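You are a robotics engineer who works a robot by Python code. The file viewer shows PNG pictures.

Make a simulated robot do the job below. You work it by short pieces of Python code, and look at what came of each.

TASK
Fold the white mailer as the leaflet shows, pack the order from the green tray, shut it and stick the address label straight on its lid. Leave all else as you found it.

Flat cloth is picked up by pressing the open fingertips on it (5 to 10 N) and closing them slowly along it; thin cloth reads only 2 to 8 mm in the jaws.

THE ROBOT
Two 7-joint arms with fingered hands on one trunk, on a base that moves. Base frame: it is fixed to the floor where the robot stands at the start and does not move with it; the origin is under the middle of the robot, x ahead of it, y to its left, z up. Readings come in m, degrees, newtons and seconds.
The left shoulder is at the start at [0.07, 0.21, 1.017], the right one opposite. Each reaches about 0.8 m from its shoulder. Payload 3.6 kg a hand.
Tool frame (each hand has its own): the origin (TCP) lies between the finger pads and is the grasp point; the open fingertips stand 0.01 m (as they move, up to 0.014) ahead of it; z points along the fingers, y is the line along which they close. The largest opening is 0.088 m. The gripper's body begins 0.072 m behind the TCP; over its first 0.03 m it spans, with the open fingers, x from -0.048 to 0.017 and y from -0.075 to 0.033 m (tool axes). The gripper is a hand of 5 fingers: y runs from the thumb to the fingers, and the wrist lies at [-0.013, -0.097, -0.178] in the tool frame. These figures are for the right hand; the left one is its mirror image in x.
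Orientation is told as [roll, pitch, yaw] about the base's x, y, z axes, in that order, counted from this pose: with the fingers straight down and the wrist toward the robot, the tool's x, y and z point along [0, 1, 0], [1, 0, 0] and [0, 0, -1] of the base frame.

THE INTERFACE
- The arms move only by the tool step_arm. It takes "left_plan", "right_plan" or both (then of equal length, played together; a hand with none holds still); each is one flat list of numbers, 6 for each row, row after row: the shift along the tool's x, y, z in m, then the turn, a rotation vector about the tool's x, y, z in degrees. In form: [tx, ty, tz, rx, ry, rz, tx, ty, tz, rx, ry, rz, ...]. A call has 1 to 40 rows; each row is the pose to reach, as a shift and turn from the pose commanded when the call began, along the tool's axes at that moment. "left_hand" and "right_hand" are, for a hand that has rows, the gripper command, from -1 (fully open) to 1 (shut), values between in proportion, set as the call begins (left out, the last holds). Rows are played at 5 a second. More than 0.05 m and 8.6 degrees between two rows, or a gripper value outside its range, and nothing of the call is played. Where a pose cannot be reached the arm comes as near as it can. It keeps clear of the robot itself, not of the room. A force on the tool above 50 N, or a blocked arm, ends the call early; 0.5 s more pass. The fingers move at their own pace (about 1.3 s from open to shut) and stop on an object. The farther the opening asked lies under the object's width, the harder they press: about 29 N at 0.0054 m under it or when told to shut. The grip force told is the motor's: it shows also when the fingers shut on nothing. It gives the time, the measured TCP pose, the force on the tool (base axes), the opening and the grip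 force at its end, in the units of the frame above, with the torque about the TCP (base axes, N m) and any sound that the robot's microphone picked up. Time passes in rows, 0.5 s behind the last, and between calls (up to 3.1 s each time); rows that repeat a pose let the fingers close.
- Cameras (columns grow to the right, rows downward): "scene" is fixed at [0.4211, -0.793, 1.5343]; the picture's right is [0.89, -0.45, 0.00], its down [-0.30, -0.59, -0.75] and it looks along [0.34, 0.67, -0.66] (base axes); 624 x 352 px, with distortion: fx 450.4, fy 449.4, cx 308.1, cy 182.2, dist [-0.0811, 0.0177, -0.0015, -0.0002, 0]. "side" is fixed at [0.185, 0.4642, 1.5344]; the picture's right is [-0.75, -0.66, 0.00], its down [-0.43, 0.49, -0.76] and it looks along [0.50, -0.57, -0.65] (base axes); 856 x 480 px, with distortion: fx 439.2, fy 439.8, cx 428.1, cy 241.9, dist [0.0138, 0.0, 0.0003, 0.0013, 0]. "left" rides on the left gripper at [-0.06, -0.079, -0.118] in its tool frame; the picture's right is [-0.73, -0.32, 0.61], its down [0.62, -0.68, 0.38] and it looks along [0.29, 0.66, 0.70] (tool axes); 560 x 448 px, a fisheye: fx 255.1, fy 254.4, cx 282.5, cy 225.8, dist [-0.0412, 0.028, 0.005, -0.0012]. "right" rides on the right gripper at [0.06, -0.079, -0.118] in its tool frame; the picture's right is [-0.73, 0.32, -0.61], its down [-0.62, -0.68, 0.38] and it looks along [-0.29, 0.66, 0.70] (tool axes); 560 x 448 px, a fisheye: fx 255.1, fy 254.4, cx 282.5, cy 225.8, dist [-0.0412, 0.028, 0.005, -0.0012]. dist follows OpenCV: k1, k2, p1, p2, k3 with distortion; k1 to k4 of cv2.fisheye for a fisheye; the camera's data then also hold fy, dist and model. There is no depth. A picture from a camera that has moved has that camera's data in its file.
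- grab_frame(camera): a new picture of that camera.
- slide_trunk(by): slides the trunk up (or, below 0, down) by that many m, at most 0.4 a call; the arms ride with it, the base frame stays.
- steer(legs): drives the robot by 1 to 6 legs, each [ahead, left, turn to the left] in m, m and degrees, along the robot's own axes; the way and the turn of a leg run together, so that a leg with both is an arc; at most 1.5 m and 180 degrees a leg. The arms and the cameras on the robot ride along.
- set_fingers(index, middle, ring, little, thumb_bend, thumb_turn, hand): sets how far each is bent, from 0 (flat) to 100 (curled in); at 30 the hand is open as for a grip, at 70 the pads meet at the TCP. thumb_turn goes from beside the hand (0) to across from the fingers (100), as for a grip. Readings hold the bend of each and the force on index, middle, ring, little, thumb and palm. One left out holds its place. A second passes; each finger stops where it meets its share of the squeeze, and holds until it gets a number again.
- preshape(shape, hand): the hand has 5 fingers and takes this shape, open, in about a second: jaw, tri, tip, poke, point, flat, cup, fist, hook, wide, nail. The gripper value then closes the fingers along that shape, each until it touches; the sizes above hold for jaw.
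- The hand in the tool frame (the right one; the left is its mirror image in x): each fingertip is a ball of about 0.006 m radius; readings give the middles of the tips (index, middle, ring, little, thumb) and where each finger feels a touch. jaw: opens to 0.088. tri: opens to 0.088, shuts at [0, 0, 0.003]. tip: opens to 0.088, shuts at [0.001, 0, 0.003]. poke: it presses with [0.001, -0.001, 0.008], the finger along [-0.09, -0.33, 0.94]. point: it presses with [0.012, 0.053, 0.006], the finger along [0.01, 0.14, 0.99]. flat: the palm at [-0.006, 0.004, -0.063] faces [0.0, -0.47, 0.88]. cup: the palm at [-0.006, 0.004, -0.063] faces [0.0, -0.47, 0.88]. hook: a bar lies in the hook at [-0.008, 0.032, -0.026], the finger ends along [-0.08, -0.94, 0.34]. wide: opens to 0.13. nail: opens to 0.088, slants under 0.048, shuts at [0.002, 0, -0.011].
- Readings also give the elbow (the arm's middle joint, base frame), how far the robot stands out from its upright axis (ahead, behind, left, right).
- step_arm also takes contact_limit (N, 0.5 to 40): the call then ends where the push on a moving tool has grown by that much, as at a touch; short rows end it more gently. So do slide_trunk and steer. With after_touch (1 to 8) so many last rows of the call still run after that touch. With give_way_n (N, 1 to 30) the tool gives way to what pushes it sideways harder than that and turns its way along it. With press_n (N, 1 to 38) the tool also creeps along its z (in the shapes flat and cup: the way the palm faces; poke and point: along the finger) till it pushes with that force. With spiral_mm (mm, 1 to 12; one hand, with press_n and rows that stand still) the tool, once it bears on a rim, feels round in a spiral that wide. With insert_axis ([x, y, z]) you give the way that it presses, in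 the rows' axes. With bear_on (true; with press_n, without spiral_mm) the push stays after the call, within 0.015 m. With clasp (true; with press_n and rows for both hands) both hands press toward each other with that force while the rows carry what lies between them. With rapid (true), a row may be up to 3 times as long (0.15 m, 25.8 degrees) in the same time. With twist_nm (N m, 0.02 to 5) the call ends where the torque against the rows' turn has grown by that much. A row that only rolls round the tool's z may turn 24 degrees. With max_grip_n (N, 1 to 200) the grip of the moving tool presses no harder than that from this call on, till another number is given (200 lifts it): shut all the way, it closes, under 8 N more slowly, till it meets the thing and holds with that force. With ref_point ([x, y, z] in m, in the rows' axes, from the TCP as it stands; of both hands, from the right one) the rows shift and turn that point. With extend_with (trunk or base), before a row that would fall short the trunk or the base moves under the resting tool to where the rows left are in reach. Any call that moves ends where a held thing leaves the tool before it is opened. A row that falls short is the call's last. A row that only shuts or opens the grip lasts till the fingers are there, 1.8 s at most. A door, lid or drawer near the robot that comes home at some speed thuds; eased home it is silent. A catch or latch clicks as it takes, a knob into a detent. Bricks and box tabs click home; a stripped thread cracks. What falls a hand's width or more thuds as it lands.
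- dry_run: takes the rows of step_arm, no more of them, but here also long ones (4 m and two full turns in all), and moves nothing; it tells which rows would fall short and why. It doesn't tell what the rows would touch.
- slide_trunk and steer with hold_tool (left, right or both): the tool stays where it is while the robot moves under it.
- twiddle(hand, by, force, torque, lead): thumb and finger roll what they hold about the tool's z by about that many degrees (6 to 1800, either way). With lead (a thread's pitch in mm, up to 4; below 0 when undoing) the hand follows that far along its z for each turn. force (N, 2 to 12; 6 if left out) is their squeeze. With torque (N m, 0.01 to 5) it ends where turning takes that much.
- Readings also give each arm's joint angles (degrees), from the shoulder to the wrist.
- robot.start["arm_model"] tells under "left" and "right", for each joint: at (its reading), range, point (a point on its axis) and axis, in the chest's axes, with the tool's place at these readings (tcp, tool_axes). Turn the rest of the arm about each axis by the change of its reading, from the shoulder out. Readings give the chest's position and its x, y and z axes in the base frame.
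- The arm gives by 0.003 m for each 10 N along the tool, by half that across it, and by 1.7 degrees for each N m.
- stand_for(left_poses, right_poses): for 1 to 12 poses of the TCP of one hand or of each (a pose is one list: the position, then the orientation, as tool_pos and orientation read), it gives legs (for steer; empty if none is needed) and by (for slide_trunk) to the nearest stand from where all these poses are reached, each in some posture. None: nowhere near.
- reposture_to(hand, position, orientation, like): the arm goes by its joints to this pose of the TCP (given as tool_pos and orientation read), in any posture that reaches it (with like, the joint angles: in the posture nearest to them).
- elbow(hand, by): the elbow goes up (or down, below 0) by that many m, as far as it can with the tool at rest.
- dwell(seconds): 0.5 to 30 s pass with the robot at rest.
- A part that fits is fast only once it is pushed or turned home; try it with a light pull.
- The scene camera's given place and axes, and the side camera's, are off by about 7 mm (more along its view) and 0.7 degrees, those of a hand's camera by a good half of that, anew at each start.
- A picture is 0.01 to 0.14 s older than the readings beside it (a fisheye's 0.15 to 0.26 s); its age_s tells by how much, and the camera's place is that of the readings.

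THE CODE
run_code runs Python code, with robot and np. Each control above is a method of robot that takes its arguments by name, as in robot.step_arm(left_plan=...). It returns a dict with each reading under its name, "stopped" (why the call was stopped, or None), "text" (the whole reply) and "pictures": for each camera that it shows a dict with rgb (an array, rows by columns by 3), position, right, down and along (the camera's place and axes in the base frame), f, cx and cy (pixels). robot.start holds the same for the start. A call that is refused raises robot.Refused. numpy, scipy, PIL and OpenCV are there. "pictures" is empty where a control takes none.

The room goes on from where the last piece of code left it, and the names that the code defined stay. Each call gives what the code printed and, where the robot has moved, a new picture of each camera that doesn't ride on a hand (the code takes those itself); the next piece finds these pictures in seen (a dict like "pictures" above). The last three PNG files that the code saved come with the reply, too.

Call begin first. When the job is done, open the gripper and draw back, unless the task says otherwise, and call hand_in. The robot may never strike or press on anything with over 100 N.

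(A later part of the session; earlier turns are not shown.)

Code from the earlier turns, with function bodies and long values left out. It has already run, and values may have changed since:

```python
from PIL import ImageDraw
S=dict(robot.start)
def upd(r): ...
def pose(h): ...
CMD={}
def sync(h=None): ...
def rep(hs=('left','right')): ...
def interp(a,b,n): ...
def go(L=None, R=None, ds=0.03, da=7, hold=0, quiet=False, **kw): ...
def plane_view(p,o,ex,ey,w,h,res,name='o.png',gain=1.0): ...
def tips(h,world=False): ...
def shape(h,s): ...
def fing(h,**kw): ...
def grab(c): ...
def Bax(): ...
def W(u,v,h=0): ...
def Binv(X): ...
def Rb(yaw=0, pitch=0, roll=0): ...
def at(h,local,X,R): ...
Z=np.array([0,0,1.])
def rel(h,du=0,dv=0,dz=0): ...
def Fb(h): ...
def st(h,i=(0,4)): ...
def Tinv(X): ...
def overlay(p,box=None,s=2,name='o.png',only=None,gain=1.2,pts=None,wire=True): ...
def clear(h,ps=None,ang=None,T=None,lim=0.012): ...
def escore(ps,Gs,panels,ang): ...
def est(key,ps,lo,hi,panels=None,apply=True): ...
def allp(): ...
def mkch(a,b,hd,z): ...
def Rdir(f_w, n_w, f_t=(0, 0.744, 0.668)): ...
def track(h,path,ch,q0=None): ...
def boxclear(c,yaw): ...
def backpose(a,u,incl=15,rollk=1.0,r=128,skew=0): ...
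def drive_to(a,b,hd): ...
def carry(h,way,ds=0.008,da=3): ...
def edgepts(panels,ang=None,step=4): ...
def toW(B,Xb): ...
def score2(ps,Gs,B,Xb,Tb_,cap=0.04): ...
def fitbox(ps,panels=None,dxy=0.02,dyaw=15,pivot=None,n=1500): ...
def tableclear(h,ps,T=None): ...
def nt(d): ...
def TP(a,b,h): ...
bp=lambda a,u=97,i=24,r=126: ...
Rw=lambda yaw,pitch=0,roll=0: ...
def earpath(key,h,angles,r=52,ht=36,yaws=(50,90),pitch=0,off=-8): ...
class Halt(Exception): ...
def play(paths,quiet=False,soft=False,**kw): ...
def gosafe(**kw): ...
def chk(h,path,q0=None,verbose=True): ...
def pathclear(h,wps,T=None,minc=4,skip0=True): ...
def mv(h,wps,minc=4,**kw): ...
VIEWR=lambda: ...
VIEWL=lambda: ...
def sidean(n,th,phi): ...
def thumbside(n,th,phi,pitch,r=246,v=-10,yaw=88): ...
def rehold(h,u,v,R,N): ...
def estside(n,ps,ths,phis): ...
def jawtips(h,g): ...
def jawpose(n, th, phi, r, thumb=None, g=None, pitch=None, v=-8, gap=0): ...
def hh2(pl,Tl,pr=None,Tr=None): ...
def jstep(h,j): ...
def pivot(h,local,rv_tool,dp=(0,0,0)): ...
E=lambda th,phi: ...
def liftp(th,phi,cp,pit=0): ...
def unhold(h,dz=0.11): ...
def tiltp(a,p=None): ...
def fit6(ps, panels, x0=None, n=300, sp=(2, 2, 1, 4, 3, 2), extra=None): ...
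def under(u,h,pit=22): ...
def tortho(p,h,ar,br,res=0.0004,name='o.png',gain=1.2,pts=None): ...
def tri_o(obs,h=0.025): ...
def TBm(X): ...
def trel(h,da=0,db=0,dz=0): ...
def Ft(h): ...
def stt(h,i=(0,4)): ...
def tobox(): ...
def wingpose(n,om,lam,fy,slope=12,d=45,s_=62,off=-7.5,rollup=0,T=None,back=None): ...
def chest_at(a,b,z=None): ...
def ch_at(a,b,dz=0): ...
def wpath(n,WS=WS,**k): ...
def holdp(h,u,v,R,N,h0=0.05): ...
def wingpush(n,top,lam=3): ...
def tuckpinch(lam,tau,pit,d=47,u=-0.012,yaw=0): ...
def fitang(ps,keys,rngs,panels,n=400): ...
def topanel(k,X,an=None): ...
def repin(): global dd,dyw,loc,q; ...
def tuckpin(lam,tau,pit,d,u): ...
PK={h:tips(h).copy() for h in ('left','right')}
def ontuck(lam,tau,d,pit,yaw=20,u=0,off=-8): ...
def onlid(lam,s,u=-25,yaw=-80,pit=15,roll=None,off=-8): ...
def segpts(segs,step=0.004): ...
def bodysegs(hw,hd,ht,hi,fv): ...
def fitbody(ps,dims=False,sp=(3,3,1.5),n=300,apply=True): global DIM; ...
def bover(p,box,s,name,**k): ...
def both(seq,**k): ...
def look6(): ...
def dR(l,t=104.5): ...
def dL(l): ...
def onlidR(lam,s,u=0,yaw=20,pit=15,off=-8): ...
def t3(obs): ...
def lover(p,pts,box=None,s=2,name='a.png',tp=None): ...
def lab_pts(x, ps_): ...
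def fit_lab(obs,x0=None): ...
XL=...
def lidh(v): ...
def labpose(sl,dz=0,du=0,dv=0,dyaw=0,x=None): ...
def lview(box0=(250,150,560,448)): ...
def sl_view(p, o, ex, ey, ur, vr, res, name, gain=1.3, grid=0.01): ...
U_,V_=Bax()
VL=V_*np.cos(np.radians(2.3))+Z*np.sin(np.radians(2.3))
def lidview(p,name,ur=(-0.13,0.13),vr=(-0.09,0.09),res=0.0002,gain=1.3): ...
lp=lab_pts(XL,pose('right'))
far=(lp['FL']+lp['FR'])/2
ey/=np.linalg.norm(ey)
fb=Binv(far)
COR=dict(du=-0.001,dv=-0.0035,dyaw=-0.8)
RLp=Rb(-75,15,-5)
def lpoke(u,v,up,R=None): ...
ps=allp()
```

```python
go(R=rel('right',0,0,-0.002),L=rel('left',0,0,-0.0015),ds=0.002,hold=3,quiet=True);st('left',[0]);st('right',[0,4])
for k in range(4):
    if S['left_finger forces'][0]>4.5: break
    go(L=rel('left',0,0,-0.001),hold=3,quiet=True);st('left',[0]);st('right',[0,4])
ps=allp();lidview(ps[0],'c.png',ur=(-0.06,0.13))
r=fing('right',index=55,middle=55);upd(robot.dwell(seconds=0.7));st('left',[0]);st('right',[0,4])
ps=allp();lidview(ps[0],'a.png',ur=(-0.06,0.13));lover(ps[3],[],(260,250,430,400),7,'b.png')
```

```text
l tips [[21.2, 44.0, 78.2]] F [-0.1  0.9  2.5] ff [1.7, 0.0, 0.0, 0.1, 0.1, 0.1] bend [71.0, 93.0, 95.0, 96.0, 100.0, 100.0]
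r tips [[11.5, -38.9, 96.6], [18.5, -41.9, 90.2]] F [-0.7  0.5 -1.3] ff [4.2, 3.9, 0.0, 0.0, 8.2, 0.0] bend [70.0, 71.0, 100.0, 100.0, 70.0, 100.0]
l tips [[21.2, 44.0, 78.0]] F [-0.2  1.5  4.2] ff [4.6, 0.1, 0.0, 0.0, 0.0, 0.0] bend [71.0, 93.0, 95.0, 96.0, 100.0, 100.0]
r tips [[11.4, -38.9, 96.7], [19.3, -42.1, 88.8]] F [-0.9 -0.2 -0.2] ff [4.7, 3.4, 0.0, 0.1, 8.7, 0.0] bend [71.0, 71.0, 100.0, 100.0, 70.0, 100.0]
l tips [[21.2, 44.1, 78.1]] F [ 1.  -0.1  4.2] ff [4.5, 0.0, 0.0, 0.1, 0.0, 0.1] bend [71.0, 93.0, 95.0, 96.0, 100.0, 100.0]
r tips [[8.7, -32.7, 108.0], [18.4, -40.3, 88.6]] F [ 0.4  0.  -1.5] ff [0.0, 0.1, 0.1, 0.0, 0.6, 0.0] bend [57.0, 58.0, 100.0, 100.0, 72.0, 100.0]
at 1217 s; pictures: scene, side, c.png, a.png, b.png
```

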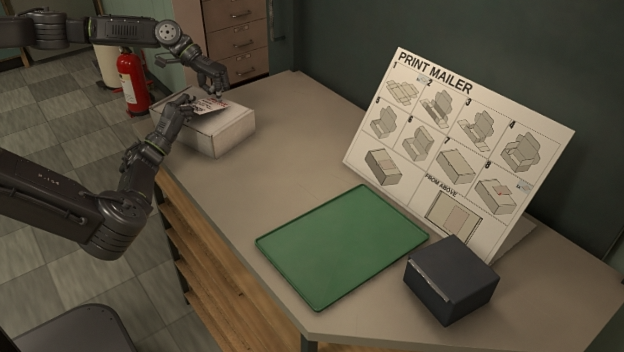

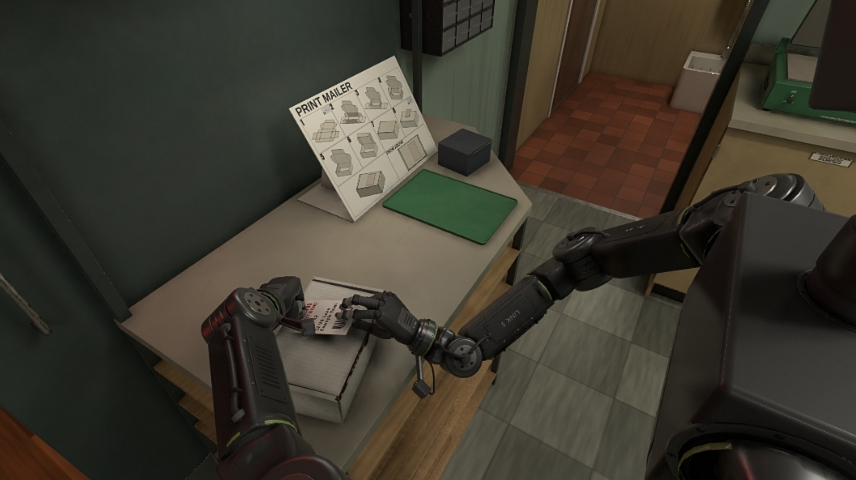

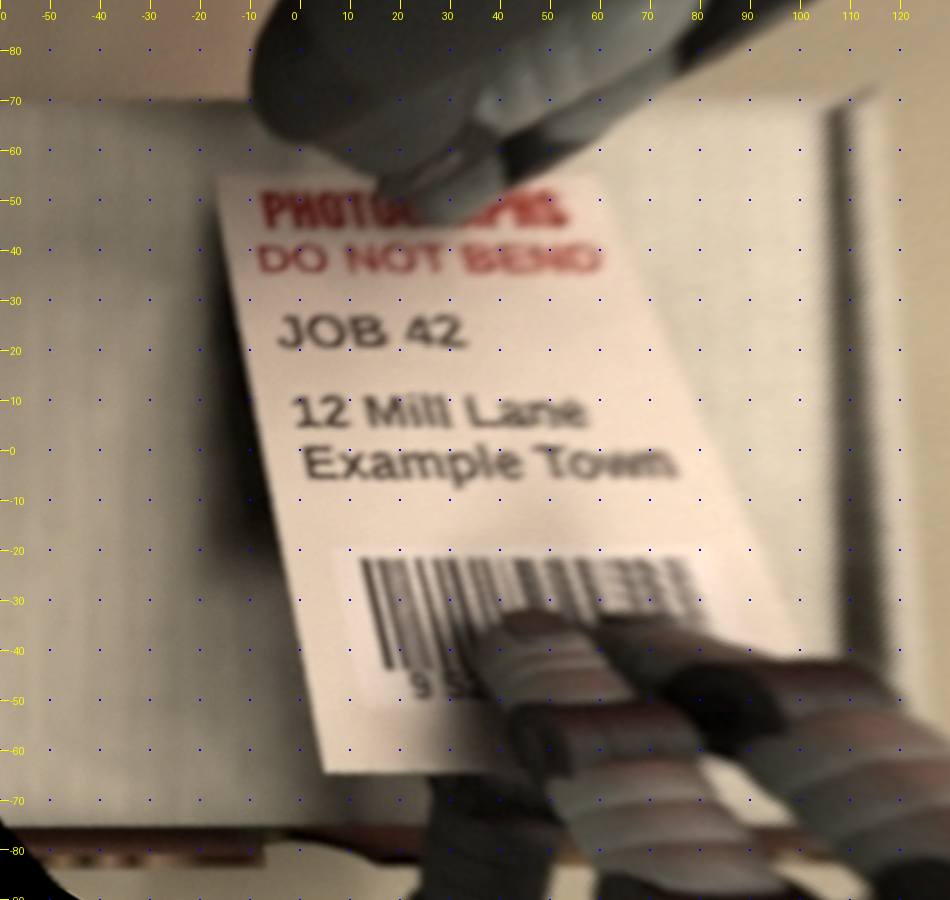

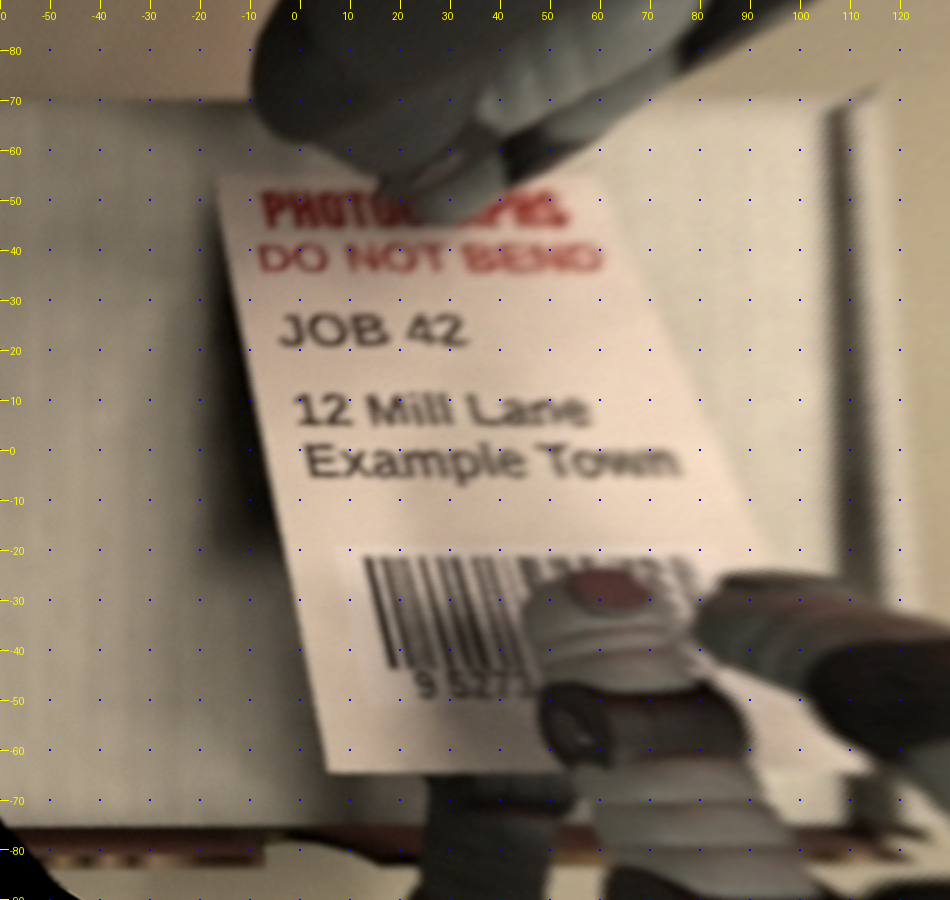

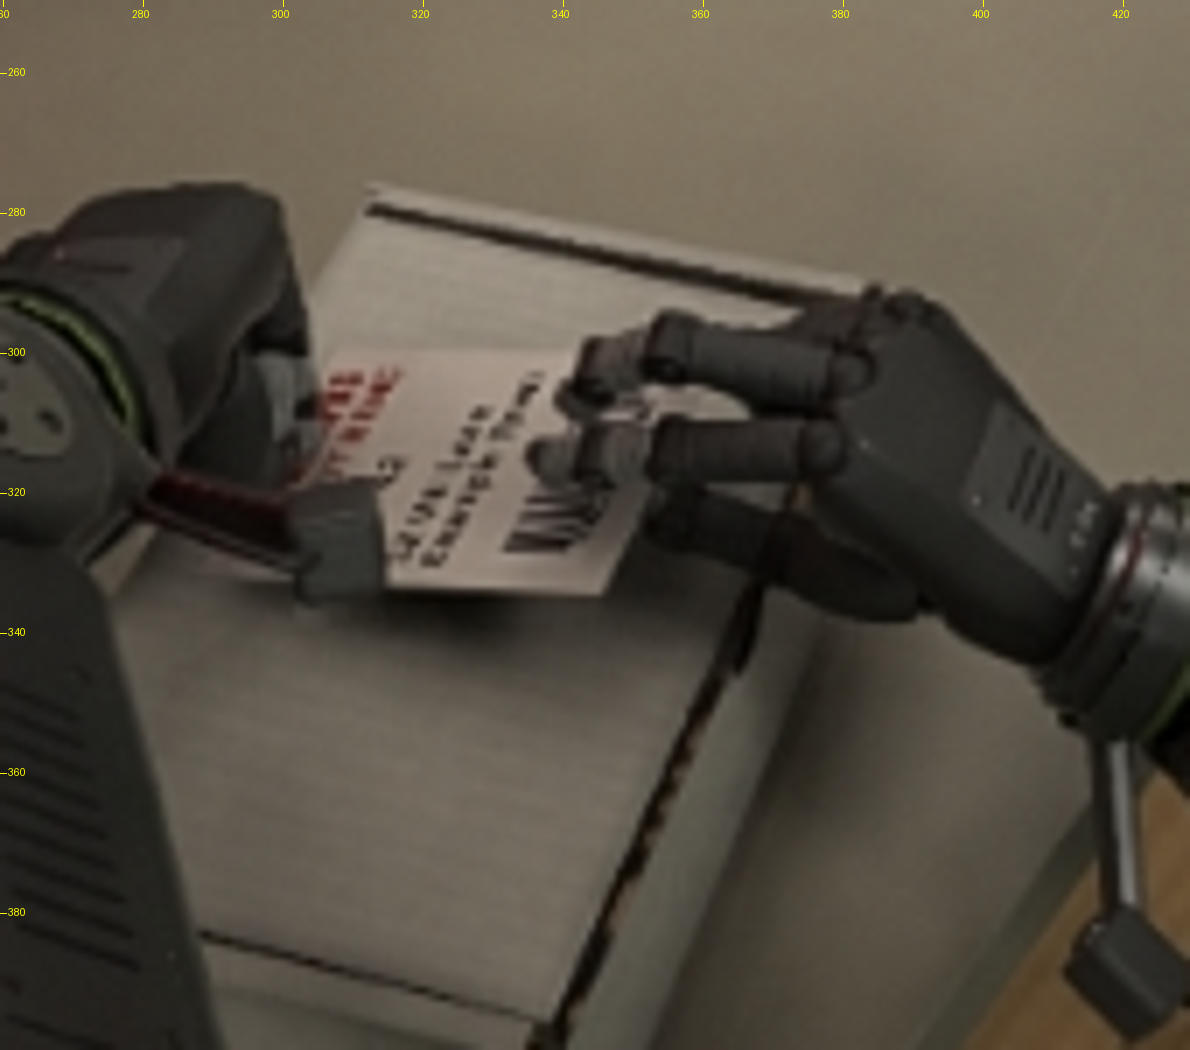

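```python
play({'left':[CMD['left']]*5},press_n=4,bear_on=True,quiet=True);st('left',[0])
print(clear('right',rel('right',0,0,-0.003),lim=0.012),clear('right',rel('right',0,-0.025,-0.003),lim=0.012))
go(R=rel('right',0,-0.004,-0.003),ds=0.0015,hold=2,quiet=True);st('left',[0]);st('right',[4])
go(R=rel('right',0,-0.008,0),ds=0.0015,hold=2,quiet=True);st('left',[0]);st('right',[4])
ps=allp();lidview(ps[0],'c.png',ur=(-0.06,0.13))
go(R=rel('right',0,-0.016,0.001),ds=0.001,hold=2,quiet=True);st('left',[0]);st('right',[4])
ps=allp();lidview(ps[0],'a.png',ur=(-0.06,0.13));lover(ps[3],[],(260,250,430,400),7,'b.png')
```

```text
l tips [[20.4, 43.9, 78.1]] F [0.4 1.5 4.4] ff [4.0, 0.0, 0.0, 0.0, 0.0, 0.1] bend [71.0, 93.0, 95.0, 96.0, 100.0, 100.0]
{'table/wrist': -9, 'front/t2': 6, 'front/t1': 10, 'lid/t2': 11, 'lid/t3': 11} {'table/wrist': -9, 'front/t2': 7, 'front/t3': 7, 'lid/t3': 12}
l tips [[22.4, 45.1, 78.0]] F [0.2 1.5 3.8] ff [3.6, 0.1, 0.0, 0.1, 0.0, 0.0] bend [71.0, 93.0, 95.0, 96.0, 100.0, 100.0]
r tips [[20.1, -44.7, 86.4]] F [ 0.   1.3 -0.7] ff [0.0, 0.0, 0.0, 0.0, 0.4, 0.1] bend [49.0, 58.0, 100.0, 100.0, 72.0, 100.0]
l tips [[15.4, 41.7, 78.9]] F [-0.6  1.5  3.8] ff [3.6, 0.0, 0.1, 0.1, 0.0, 0.0] bend [74.0, 93.0, 95.0, 96.0, 100.0, 100.0]
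r tips [[19.2, -52.4, 85.8]] F [-0.4 -0.3 -0.6] ff [0.0, 0.0, 0.0, 0.0, 0.3, 0.1] bend [49.0, 58.0, 100.0, 100.0, 72.0, 100.0]
l tips [[16.2, 42.6, 76.5]] F [-1.3 -0.5  3.4] ff [3.3, 0.0, 0.0, 0.1, 0.0, 0.0] bend [72.0, 93.0, 95.0, 96.0, 100.0, 100.0]
r tips [[19.0, -69.4, 87.6]] F [-0.4  0.5  0.2] ff [0.0, 0.0, 0.1, 0.0, 0.0, 0.0] bend [46.0, 55.0, 100.0, 100.0, 73.0, 100.0]
at 1226 s; pictures: scene, side, c.png, a.png, b.png
```

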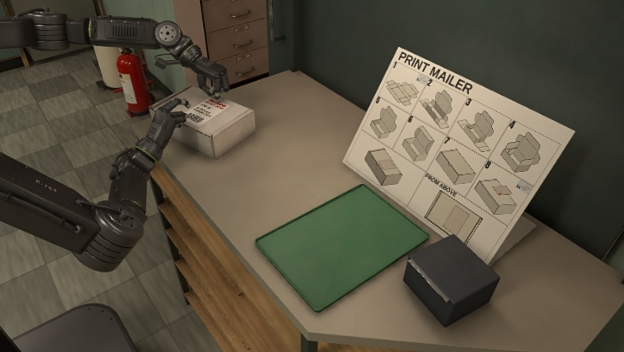

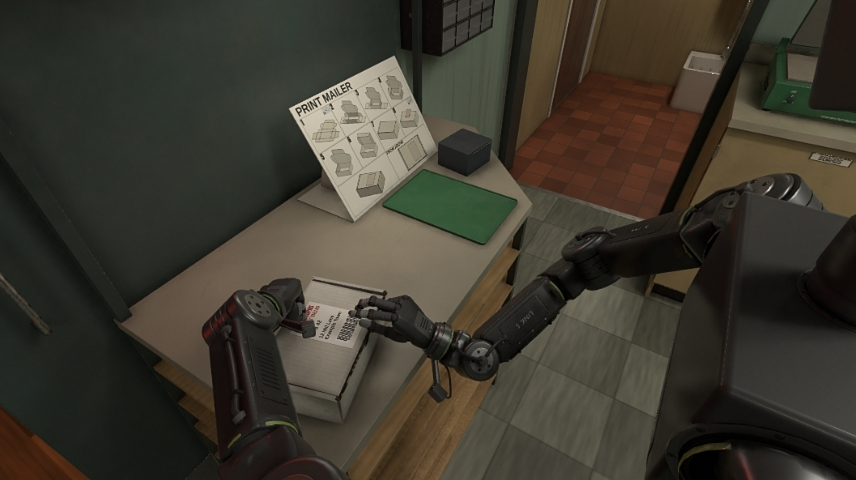

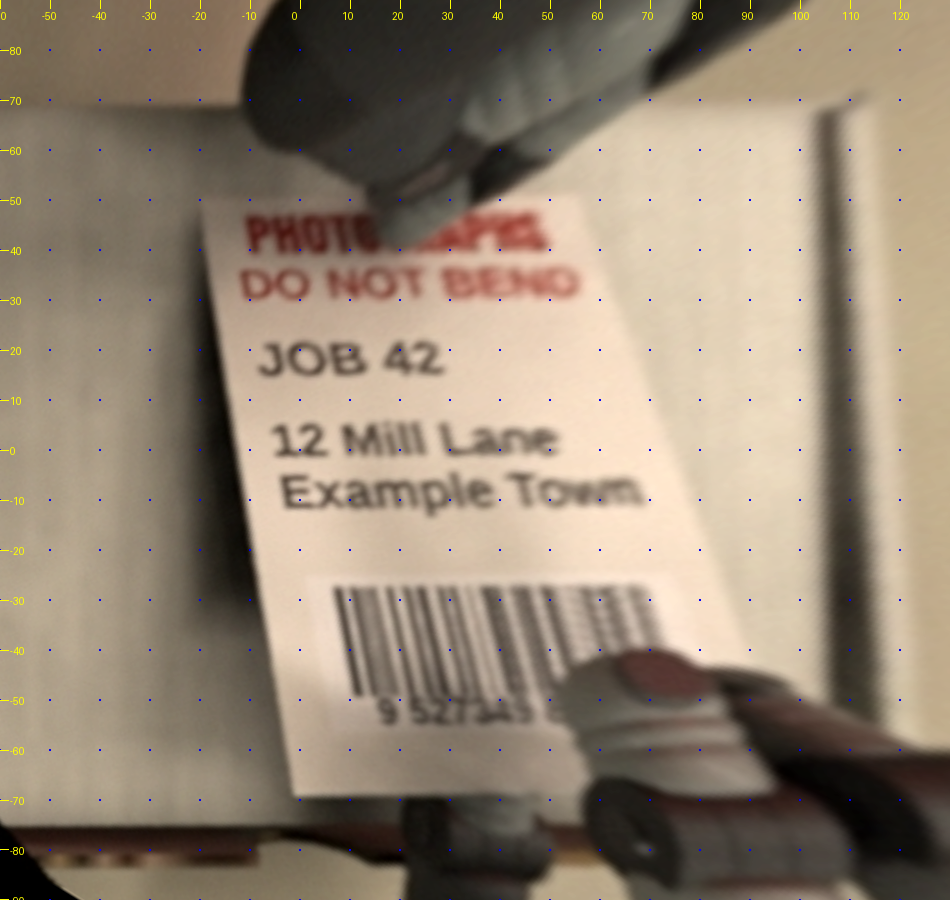

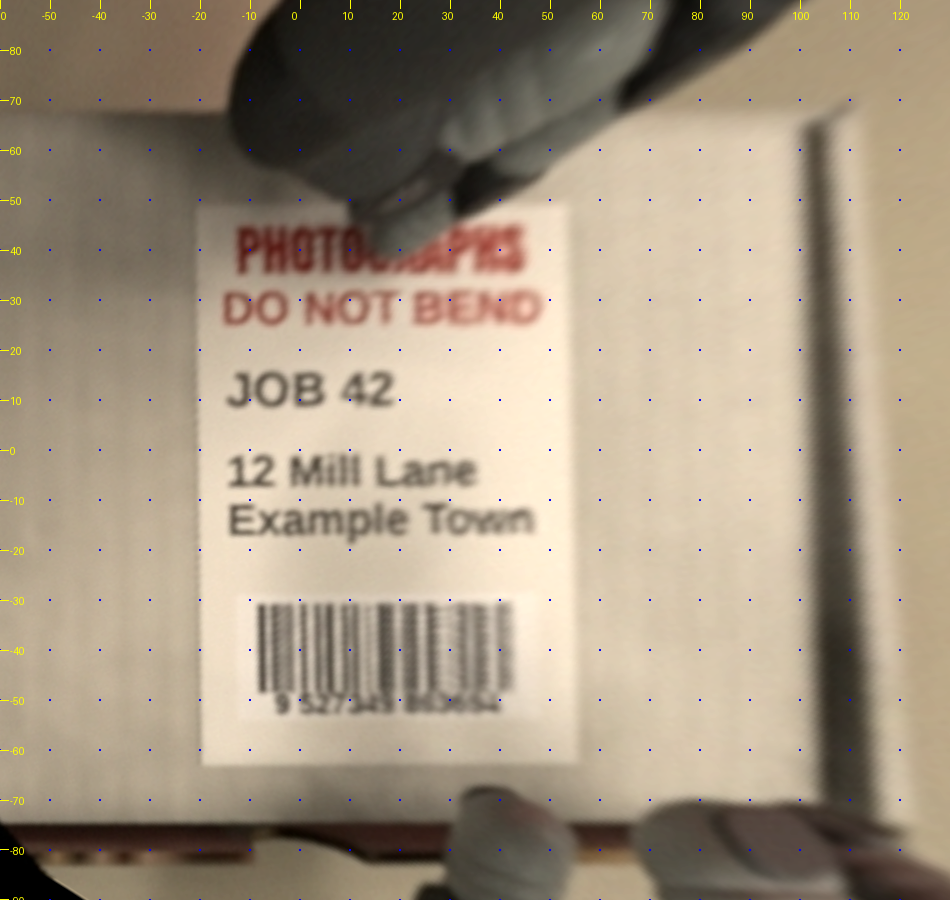

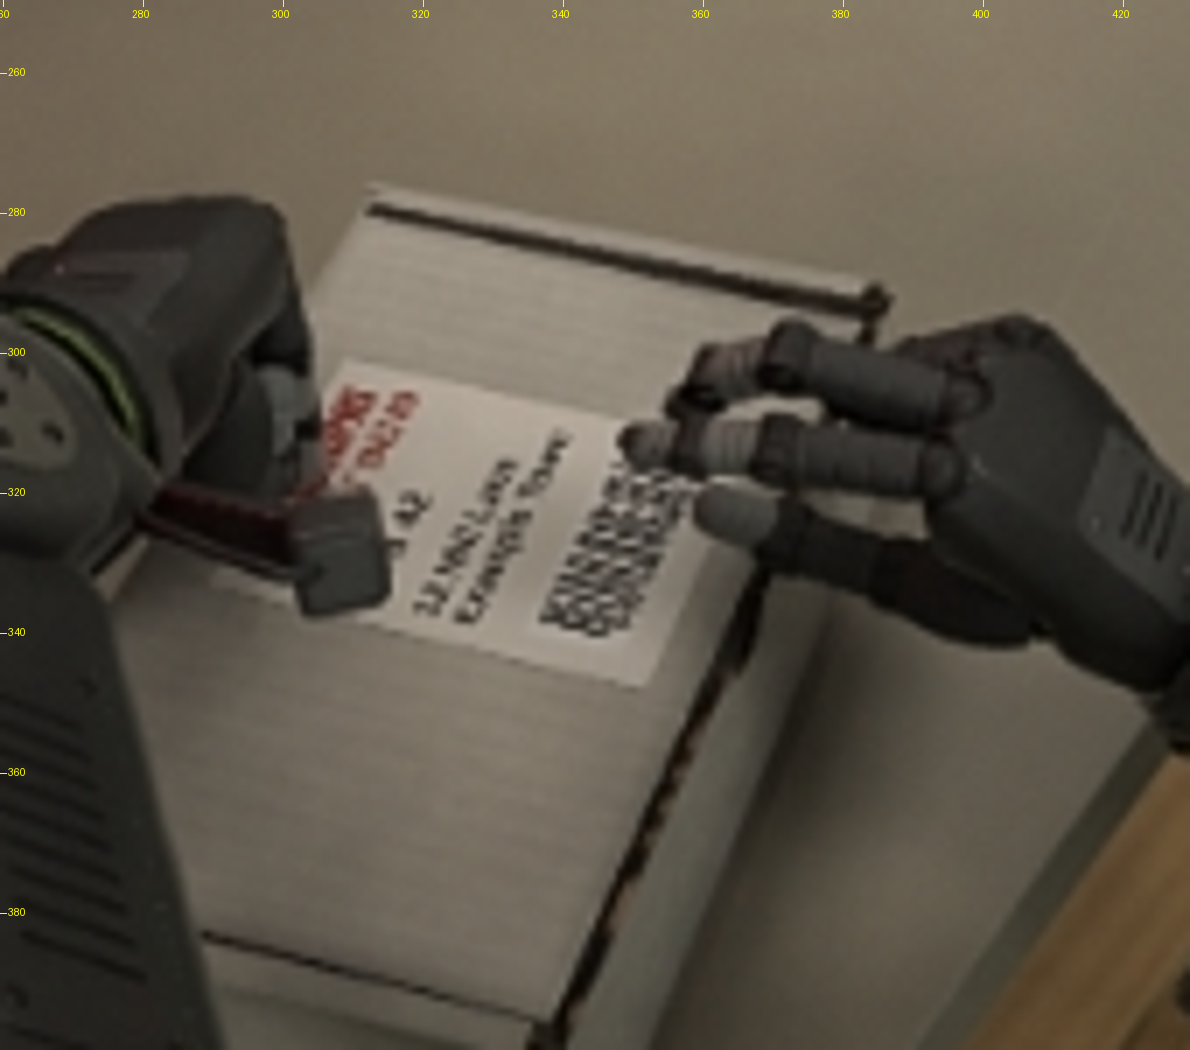

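```python
sync('left')
go(L=rel('left',0,0,0.012),ds=0.002,hold=1,quiet=True);st('left',[0])
go(R=rel('right',0,-0.03,0.04),ds=0.006,quiet=True)
go(R=(W(0.10,-0.13,0.20),Rb(0,45)),L=at('left',PK['left'][0],W(0.03,0.085,0.19),Rb(-80,5,-12)),ds=0.015,da=4,hold=3,quiet=True);rep(['left','right'])
ps=allp();lidview(ps[0],'a.png');lidview(ps[3],'b.png',gain=1.6)
```

```text
l tips [[21.2, 45.1, 84.3]] F [ 0.2 -0.   0.7] ff [0.1, 0.0, 0.0, 0.1, 0.0, 0.0] bend [71.0, 93.0, 95.0, 96.0, 100.0, 100.0]
>> left hand out of reach, approached as far as the arm can: row 7 (row 7: the arm is stretched; short by 0.01 m and 1.0 degrees)
L p [0.7145 0.2396 1.009 ] o [-9.6, -8.0, -49.7] F [0.3, 0.1, 0.2] w 0.0 g 0.1 ff [0.1, 0.0, 0.1, 0.1, 0.0, 0.1] q [86, -2, -72, 3, 115, -71, -61]
R p [0.563  0.0976 1.0363] o [0.2, -52.4, 27.3] F [0.2, -0.2, 0.1] w 0.0203 g 0.0 ff [0.1, 0.0, 0.1, 0.0, 0.1, 0.1] q [48, 48, -74, 131, -28, -62, 83]
Traceback (most recent call last):
  File "code205", line 4, in <module>
    go(R=(W(0.10,-0.13,0.20),Rb(0,45)),L=at('left',PK['left'][0],W(0.03,0.085,0.19),Rb(-80,5,-12)),ds=0.015,da=4,hold=3,quiet=True);rep(['left','right'])
    ~~^^^^^^^^^^^^^^^^^^^^^^^^^^^^^^^^^^^^^^^^^^^^^^^^^^^^^^^^^^^^^^^^^^^^^^^^^^^^^^^^^^^^^^^^^^^^^^^^^^^^^^^^^^^^^^^^^^^^^^^^^^^^^
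  File "code7", line 61, in go
    return play(paths,quiet=quiet,**kw)
  File "code64", line 22, in play
    if bad and not soft: raise Halt(bad)
                         ^^^^^^^^^^^^^^^
Halt: out of reach
at 1233 s; pictures: scene, side
```

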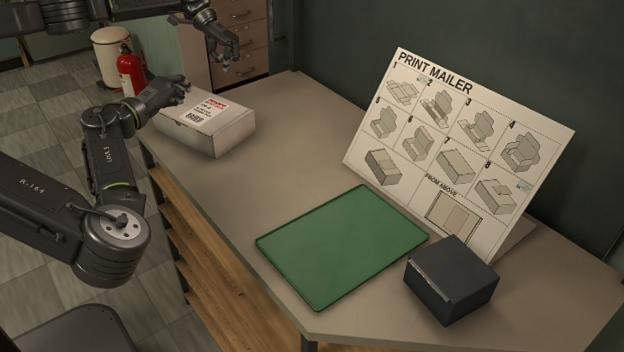

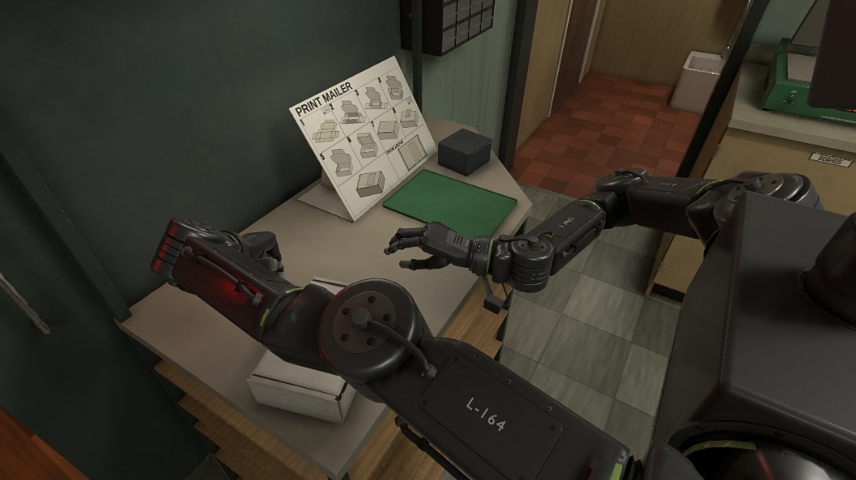

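```python
p_l=grab('left');lidview(p_l,'a.png');print(S['left_elbow'])
go(L=[at('left',PK['left'][0],W(-0.02,0.05,0.19),Rb(-72,15,-3)),at('left',PK['left'][0],W(-0.10,0.04,0.21),Rb(-65,15,0))],ds=0.015,da=4,quiet=True);rep(['left'])
shape('right','poke')
pv=(W(0.075,0.02,0.17),Rb(15,2));chk('right',interp(CMD['right'],pv,4));print(hh2(None,None,pv))
go(R=pv,ds=0.02,da=5,hold=3,quiet=True);rep(['right'])
p_r=grab('right');lidview(p_r,'b.png')
```

```text
[0.3776, 0.3022, 1.1956]
L p [0.6207 0.3387 1.0663] o [-0.3, -14.8, -37.6] F [-0.2, -0.5, -0.4] w 0.0 g 0.1 ff [0.0, 0.0, 0.1, 0.1, 0.1, 0.0] q [84, 50, -80, 89, 98, -45, -15]
    ([53, 44, -68, 124, -2, -57, 68], np.float64(0.0), 20)
    ([66, 39, -73, 112, 22, -56, 57], np.float64(0.0), 25)
    ([78, 32, -80, 96, 47, -54, 44], np.float64(0.0), 27)
    ([86, 21, -85, 72, 71, -55, 24], np.float64(0.0), 25)
(133, 'm1', 'palm')
R p [0.6859 0.1708 1.0224] o [0.2, -2.0, 42.4] F [0.1, 0.4, -0.2] w 0.0 g 0.0 ff [0.0, 0.1, 0.0, 0.0, 0.0, 0.1] q [84, 21, -82, 74, 68, -58, 24]
at 1241 s; pictures: scene, side, a.png, b.png
```

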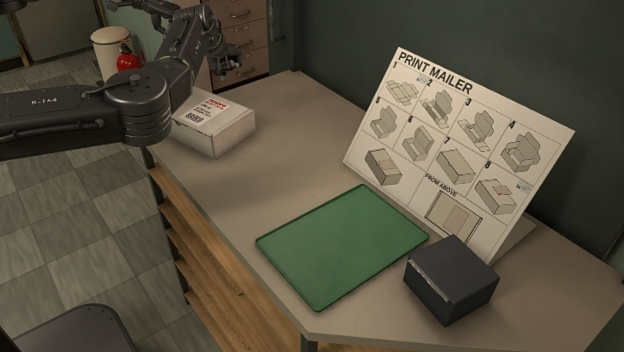

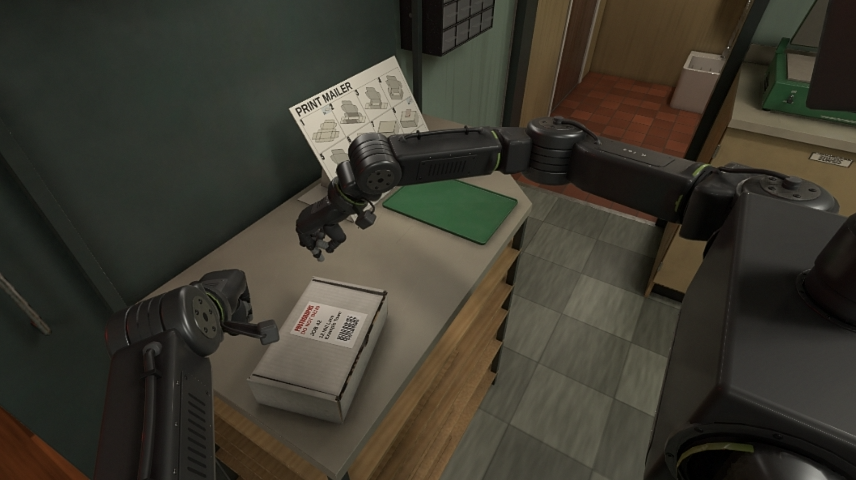

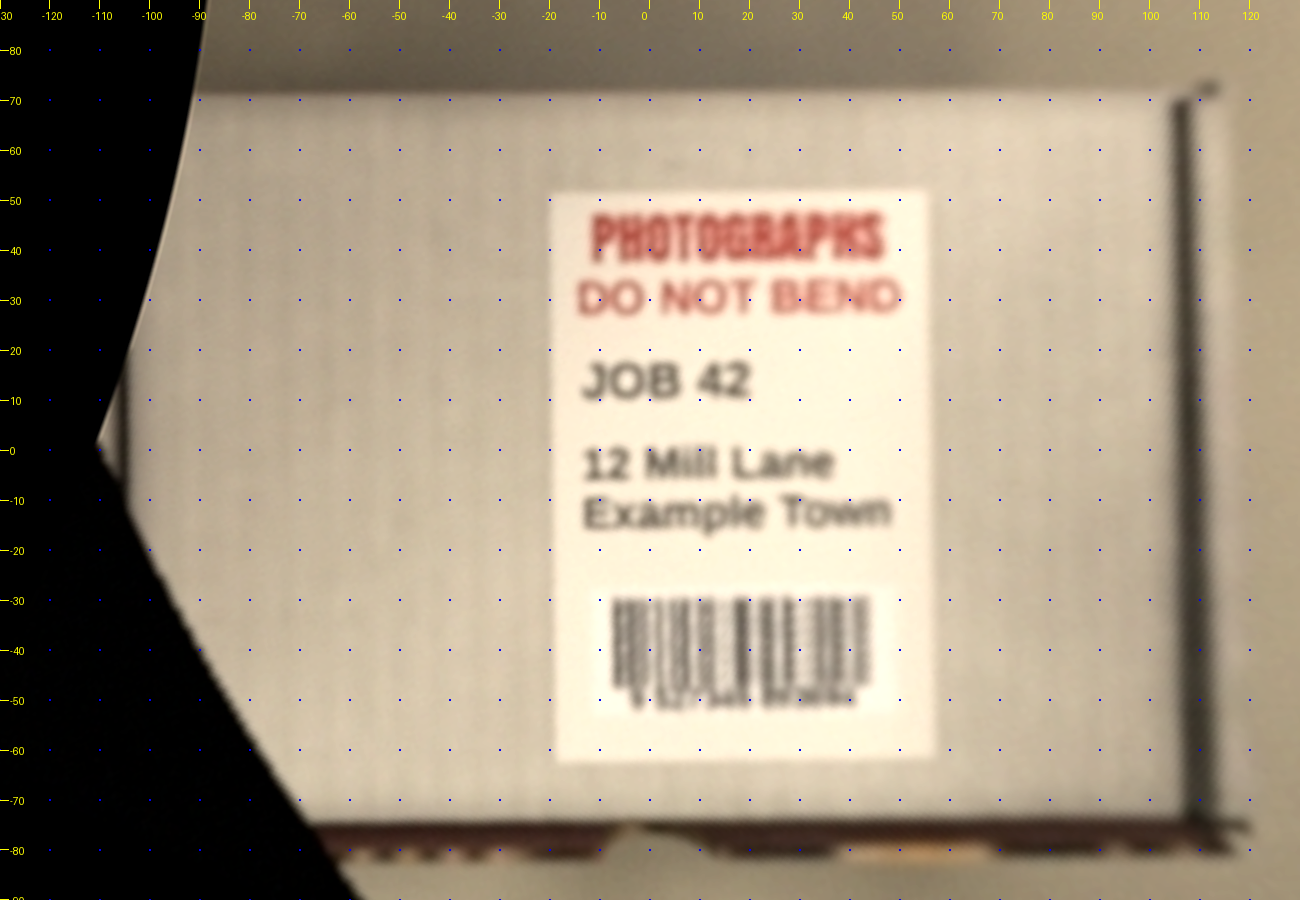

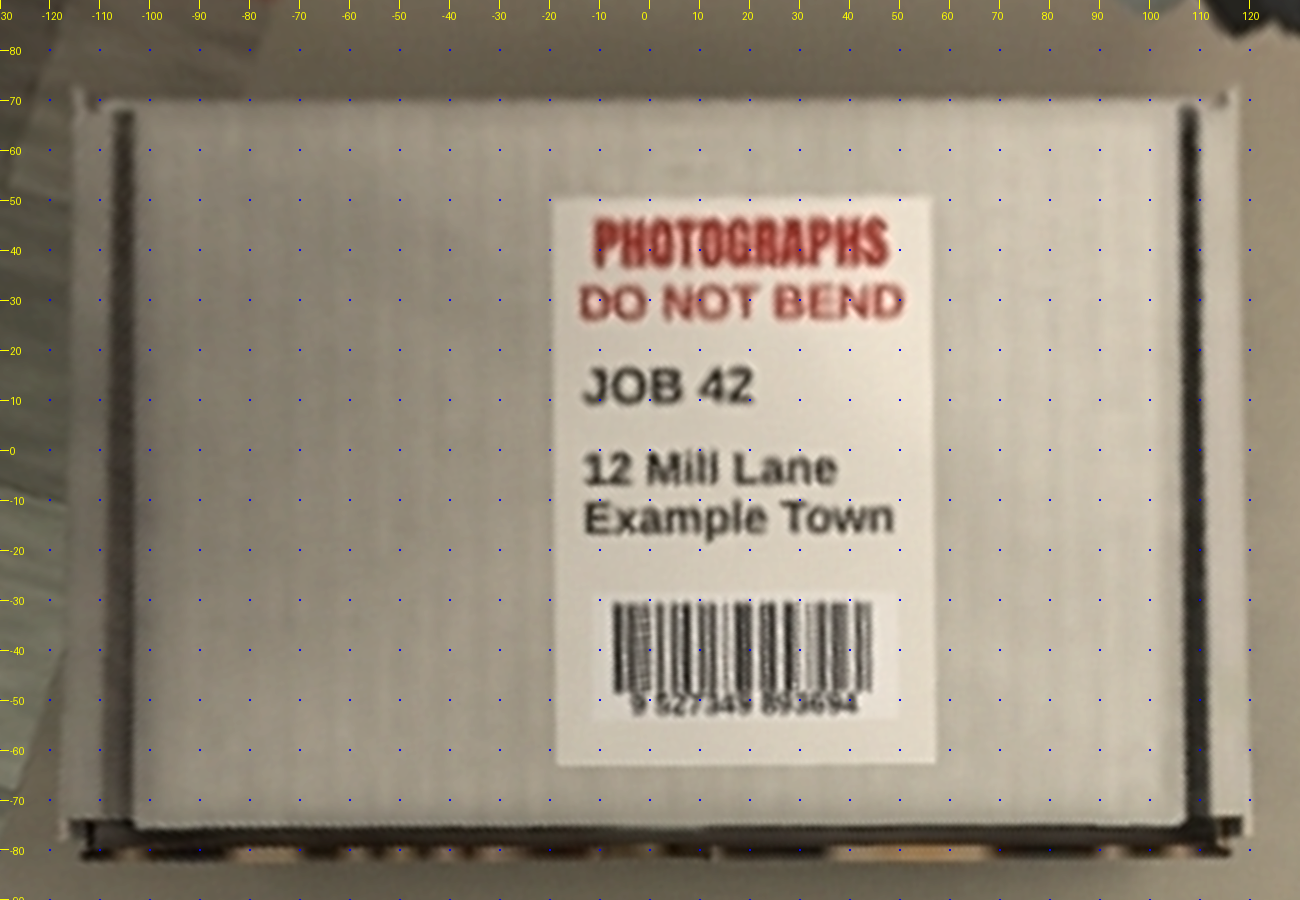

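```python
RRp=Rb(15,28)
def rpoke(u,v,up,R=None): return at('right',PK['right'][0],W(u,v,lidh(v)+0.006+up),RRp if R is None else R)
print(clear('right',rpoke(0.019,-0.006,0),lim=0.015))
go(R=[rpoke(0.019,-0.006,0.04),rpoke(0.019,-0.006,0.008)],ds=0.012,da=4,hold=2,quiet=True);st('right',[0])
for up in (0.004,0.002,0.001,0,-0.001,-0.002,-0.003):
    go(R=rpoke(0.019,-0.006,up),hold=2,quiet=True)
    if S['right_finger forces'][0]>1.2: break
print(up);st('right',[0])
p0=grab('right');s0=grab('side')
go(R=rel('right',0.0025,0.004,0),ds=0.001,hold=2,quiet=True);st('right',[0])
go(R=rel('right',0,0,0.01),ds=0.003,quiet=True)
go(R=pv,ds=0.02,da=5,hold=3,quiet=True)
p_r2=grab('right');lidview(p_r2,'b.png')
```

```text
{'lid/i3': 0, 'lid/t2': 9, 'lid/t3': 9, 'lid/i2': 14}
r tips [[18.6, -6.1, 82.8]] F [ 1.1 -0.2 -0.9] ff [0.0, 0.1, 0.1, 0.0, 0.1, 0.1] bend [71.0, 93.0, 95.0, 96.0, 100.0, 100.0]
-0.003
r tips [[18.6, -6.8, 73.1]] F [-0.4 -1.2  2.3] ff [1.1, 0.0, 0.0, 0.1, 0.1, 0.0] bend [71.0, 93.0, 95.0, 96.0, 100.0, 100.0]
r tips [[21.5, -0.1, 71.6]] F [-1.5 -0.3  2.8] ff [2.1, 0.0, 0.1, 0.0, 0.1, 0.1] bend [71.0, 93.0, 95.0, 96.0, 100.0, 100.0]
at 1254 s; pictures: scene, side, b.png
```

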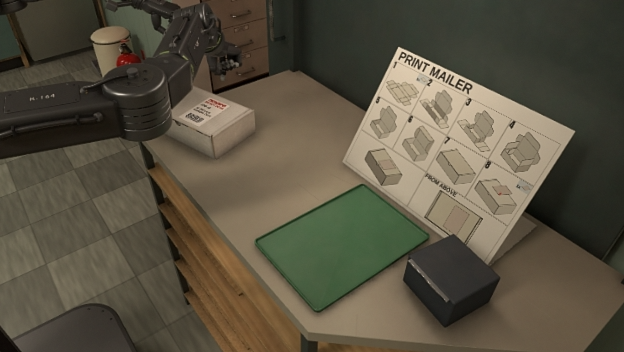

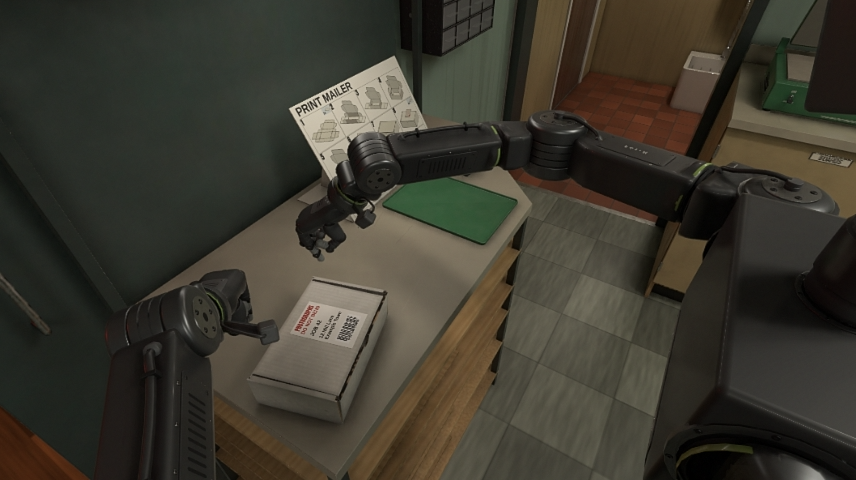

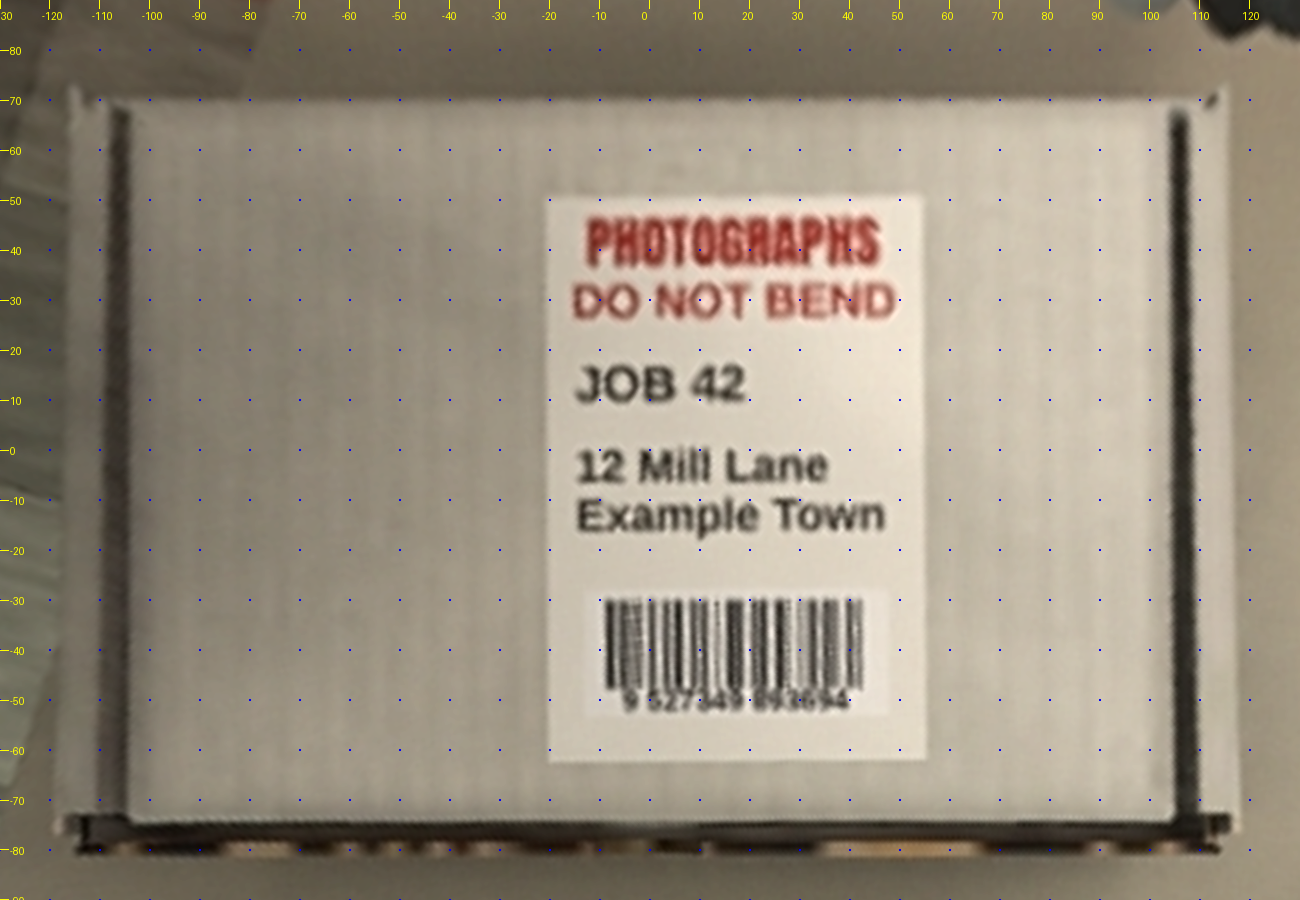

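```python
RRp=Rb(15,18)
pts=[(0,0),(0,22),(0,45),(-27,45),(-27,22),(-27,0),(-27,-22),(-27,-45),(0,-45),(0,-22),(27,-45),(27,-22),(27,0),(27,22),(27,45)]
go(R=[rpoke(0.018,-0.006,0.04),rpoke(0.018,-0.006,0.007)],ds=0.012,da=4,quiet=True)
for du,dv in pts:
    u,v=0.018+du/1000,-0.006+dv/1000
    go(R=rpoke(u,v,0.006),ds=0.01,hold=1,quiet=True)
    go(R=rpoke(u,v,-0.0035),ds=0.003,hold=2,quiet=True)
    for up in (-0.0045,-0.0055,-0.0065,-0.0075):
        if S['right_finger forces'][0]>6: break
        go(R=rpoke(u,v,up),hold=2,quiet=True)
    upd(robot.dwell(seconds=0.8));print(du,dv,np.round(Binv(tips('right',True)[0])*1000,1),S['right_finger forces'],Fb('right'))
    if np.linalg.norm(Fb('right'))>14: break
    go(R=rpoke(u,v,0.006),ds=0.004,quiet=True)
go(R=[rel('right',0,0,0.03),pv],ds=0.02,da=5,hold=3,quiet=True)
p_r3=grab('right');lidview(p_r3,'b.png');overlay(p_r3,name='a.png',wire=False)
```

```text
0 0 [18.1 -8.  73.4] [6.0, 0.0, 0.1, 0.1, 0.0, 0.1] [-0.1 -1.4  5.2]
0 22 [16.9 16.7 73.6] [7.9, 0.1, 0.0, 0.1, 0.0, 0.0] [ 0.7 -0.8  7.5]
0 45 [16.5 39.1 75.1] [7.0, 0.1, 0.0, 0.0, 0.0, 0.1] [1.5 1.  6.7]
-27 45 [-9.7 39.9 72.1] [7.4, 0.0, 0.0, 0.0, 0.0, 0.1] [-0.  -0.3  7.3]
-27 22 [-8.8 16.6 74.6] [8.1, 0.1, 0.1, 0.0, 0.0, 0.0] [0.9 0.4 8.8]
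-27 0 [-9.7 -6.2 74.1] [6.1, 0.0, 0.0, 0.1, 0.0, 0.0] [-0.  -0.9  6.2]
-27 -22 [ -9.6 -29.4  72.8] [7.0, 0.1, 0.1, 0.0, 0.0, 0.0] [ 1.2 -0.1  7.1]
-27 -45 [ -9.9 -51.7  72.1] [8.0, 0.1, 0.1, 0.0, 0.0, 0.0] [1.1 0.3 8.7]
0 -45 [ 16.9 -51.2  71.5] [6.8, 0.0, 0.0, 0.1, 0.0, 0.1] [ 0.5 -3.3  7.1]
0 -22 [ 17.3 -28.5  72. ] [5.5, 0.0, 0.1, 0.0, 0.0, 0.0] [-0.9  0.7  5.4]
27 -45 [ 45.  -52.   69.9] [6.0, 0.1, 0.0, 0.1, 0.1, 0.0] [ 0.3 -1.3  5.8]
27 -22 [ 44.4 -28.9  71.7] [8.2, 0.0, 0.1, 0.0, 0.0, 0.0] [ 1.1 -1.3  8.9]
27 0 [42.4 -4.8 72.7] [8.5, 0.1, 0.0, 0.1, 0.0, 0.0] [-0.1 -1.7  8. ]
27 22 [44.7 16.5 74. ] [6.3, 0.1, 0.0, 0.0, 0.0, 0.0] [-0.9  2.3  6.9]
27 45 [43.8 39.9 73.9] [7.6, 0.0, 0.1, 0.0, 0.0, 0.1] [-1.3  0.9  7.6]
at 1342 s; pictures: scene, side, b.png, a.png
```

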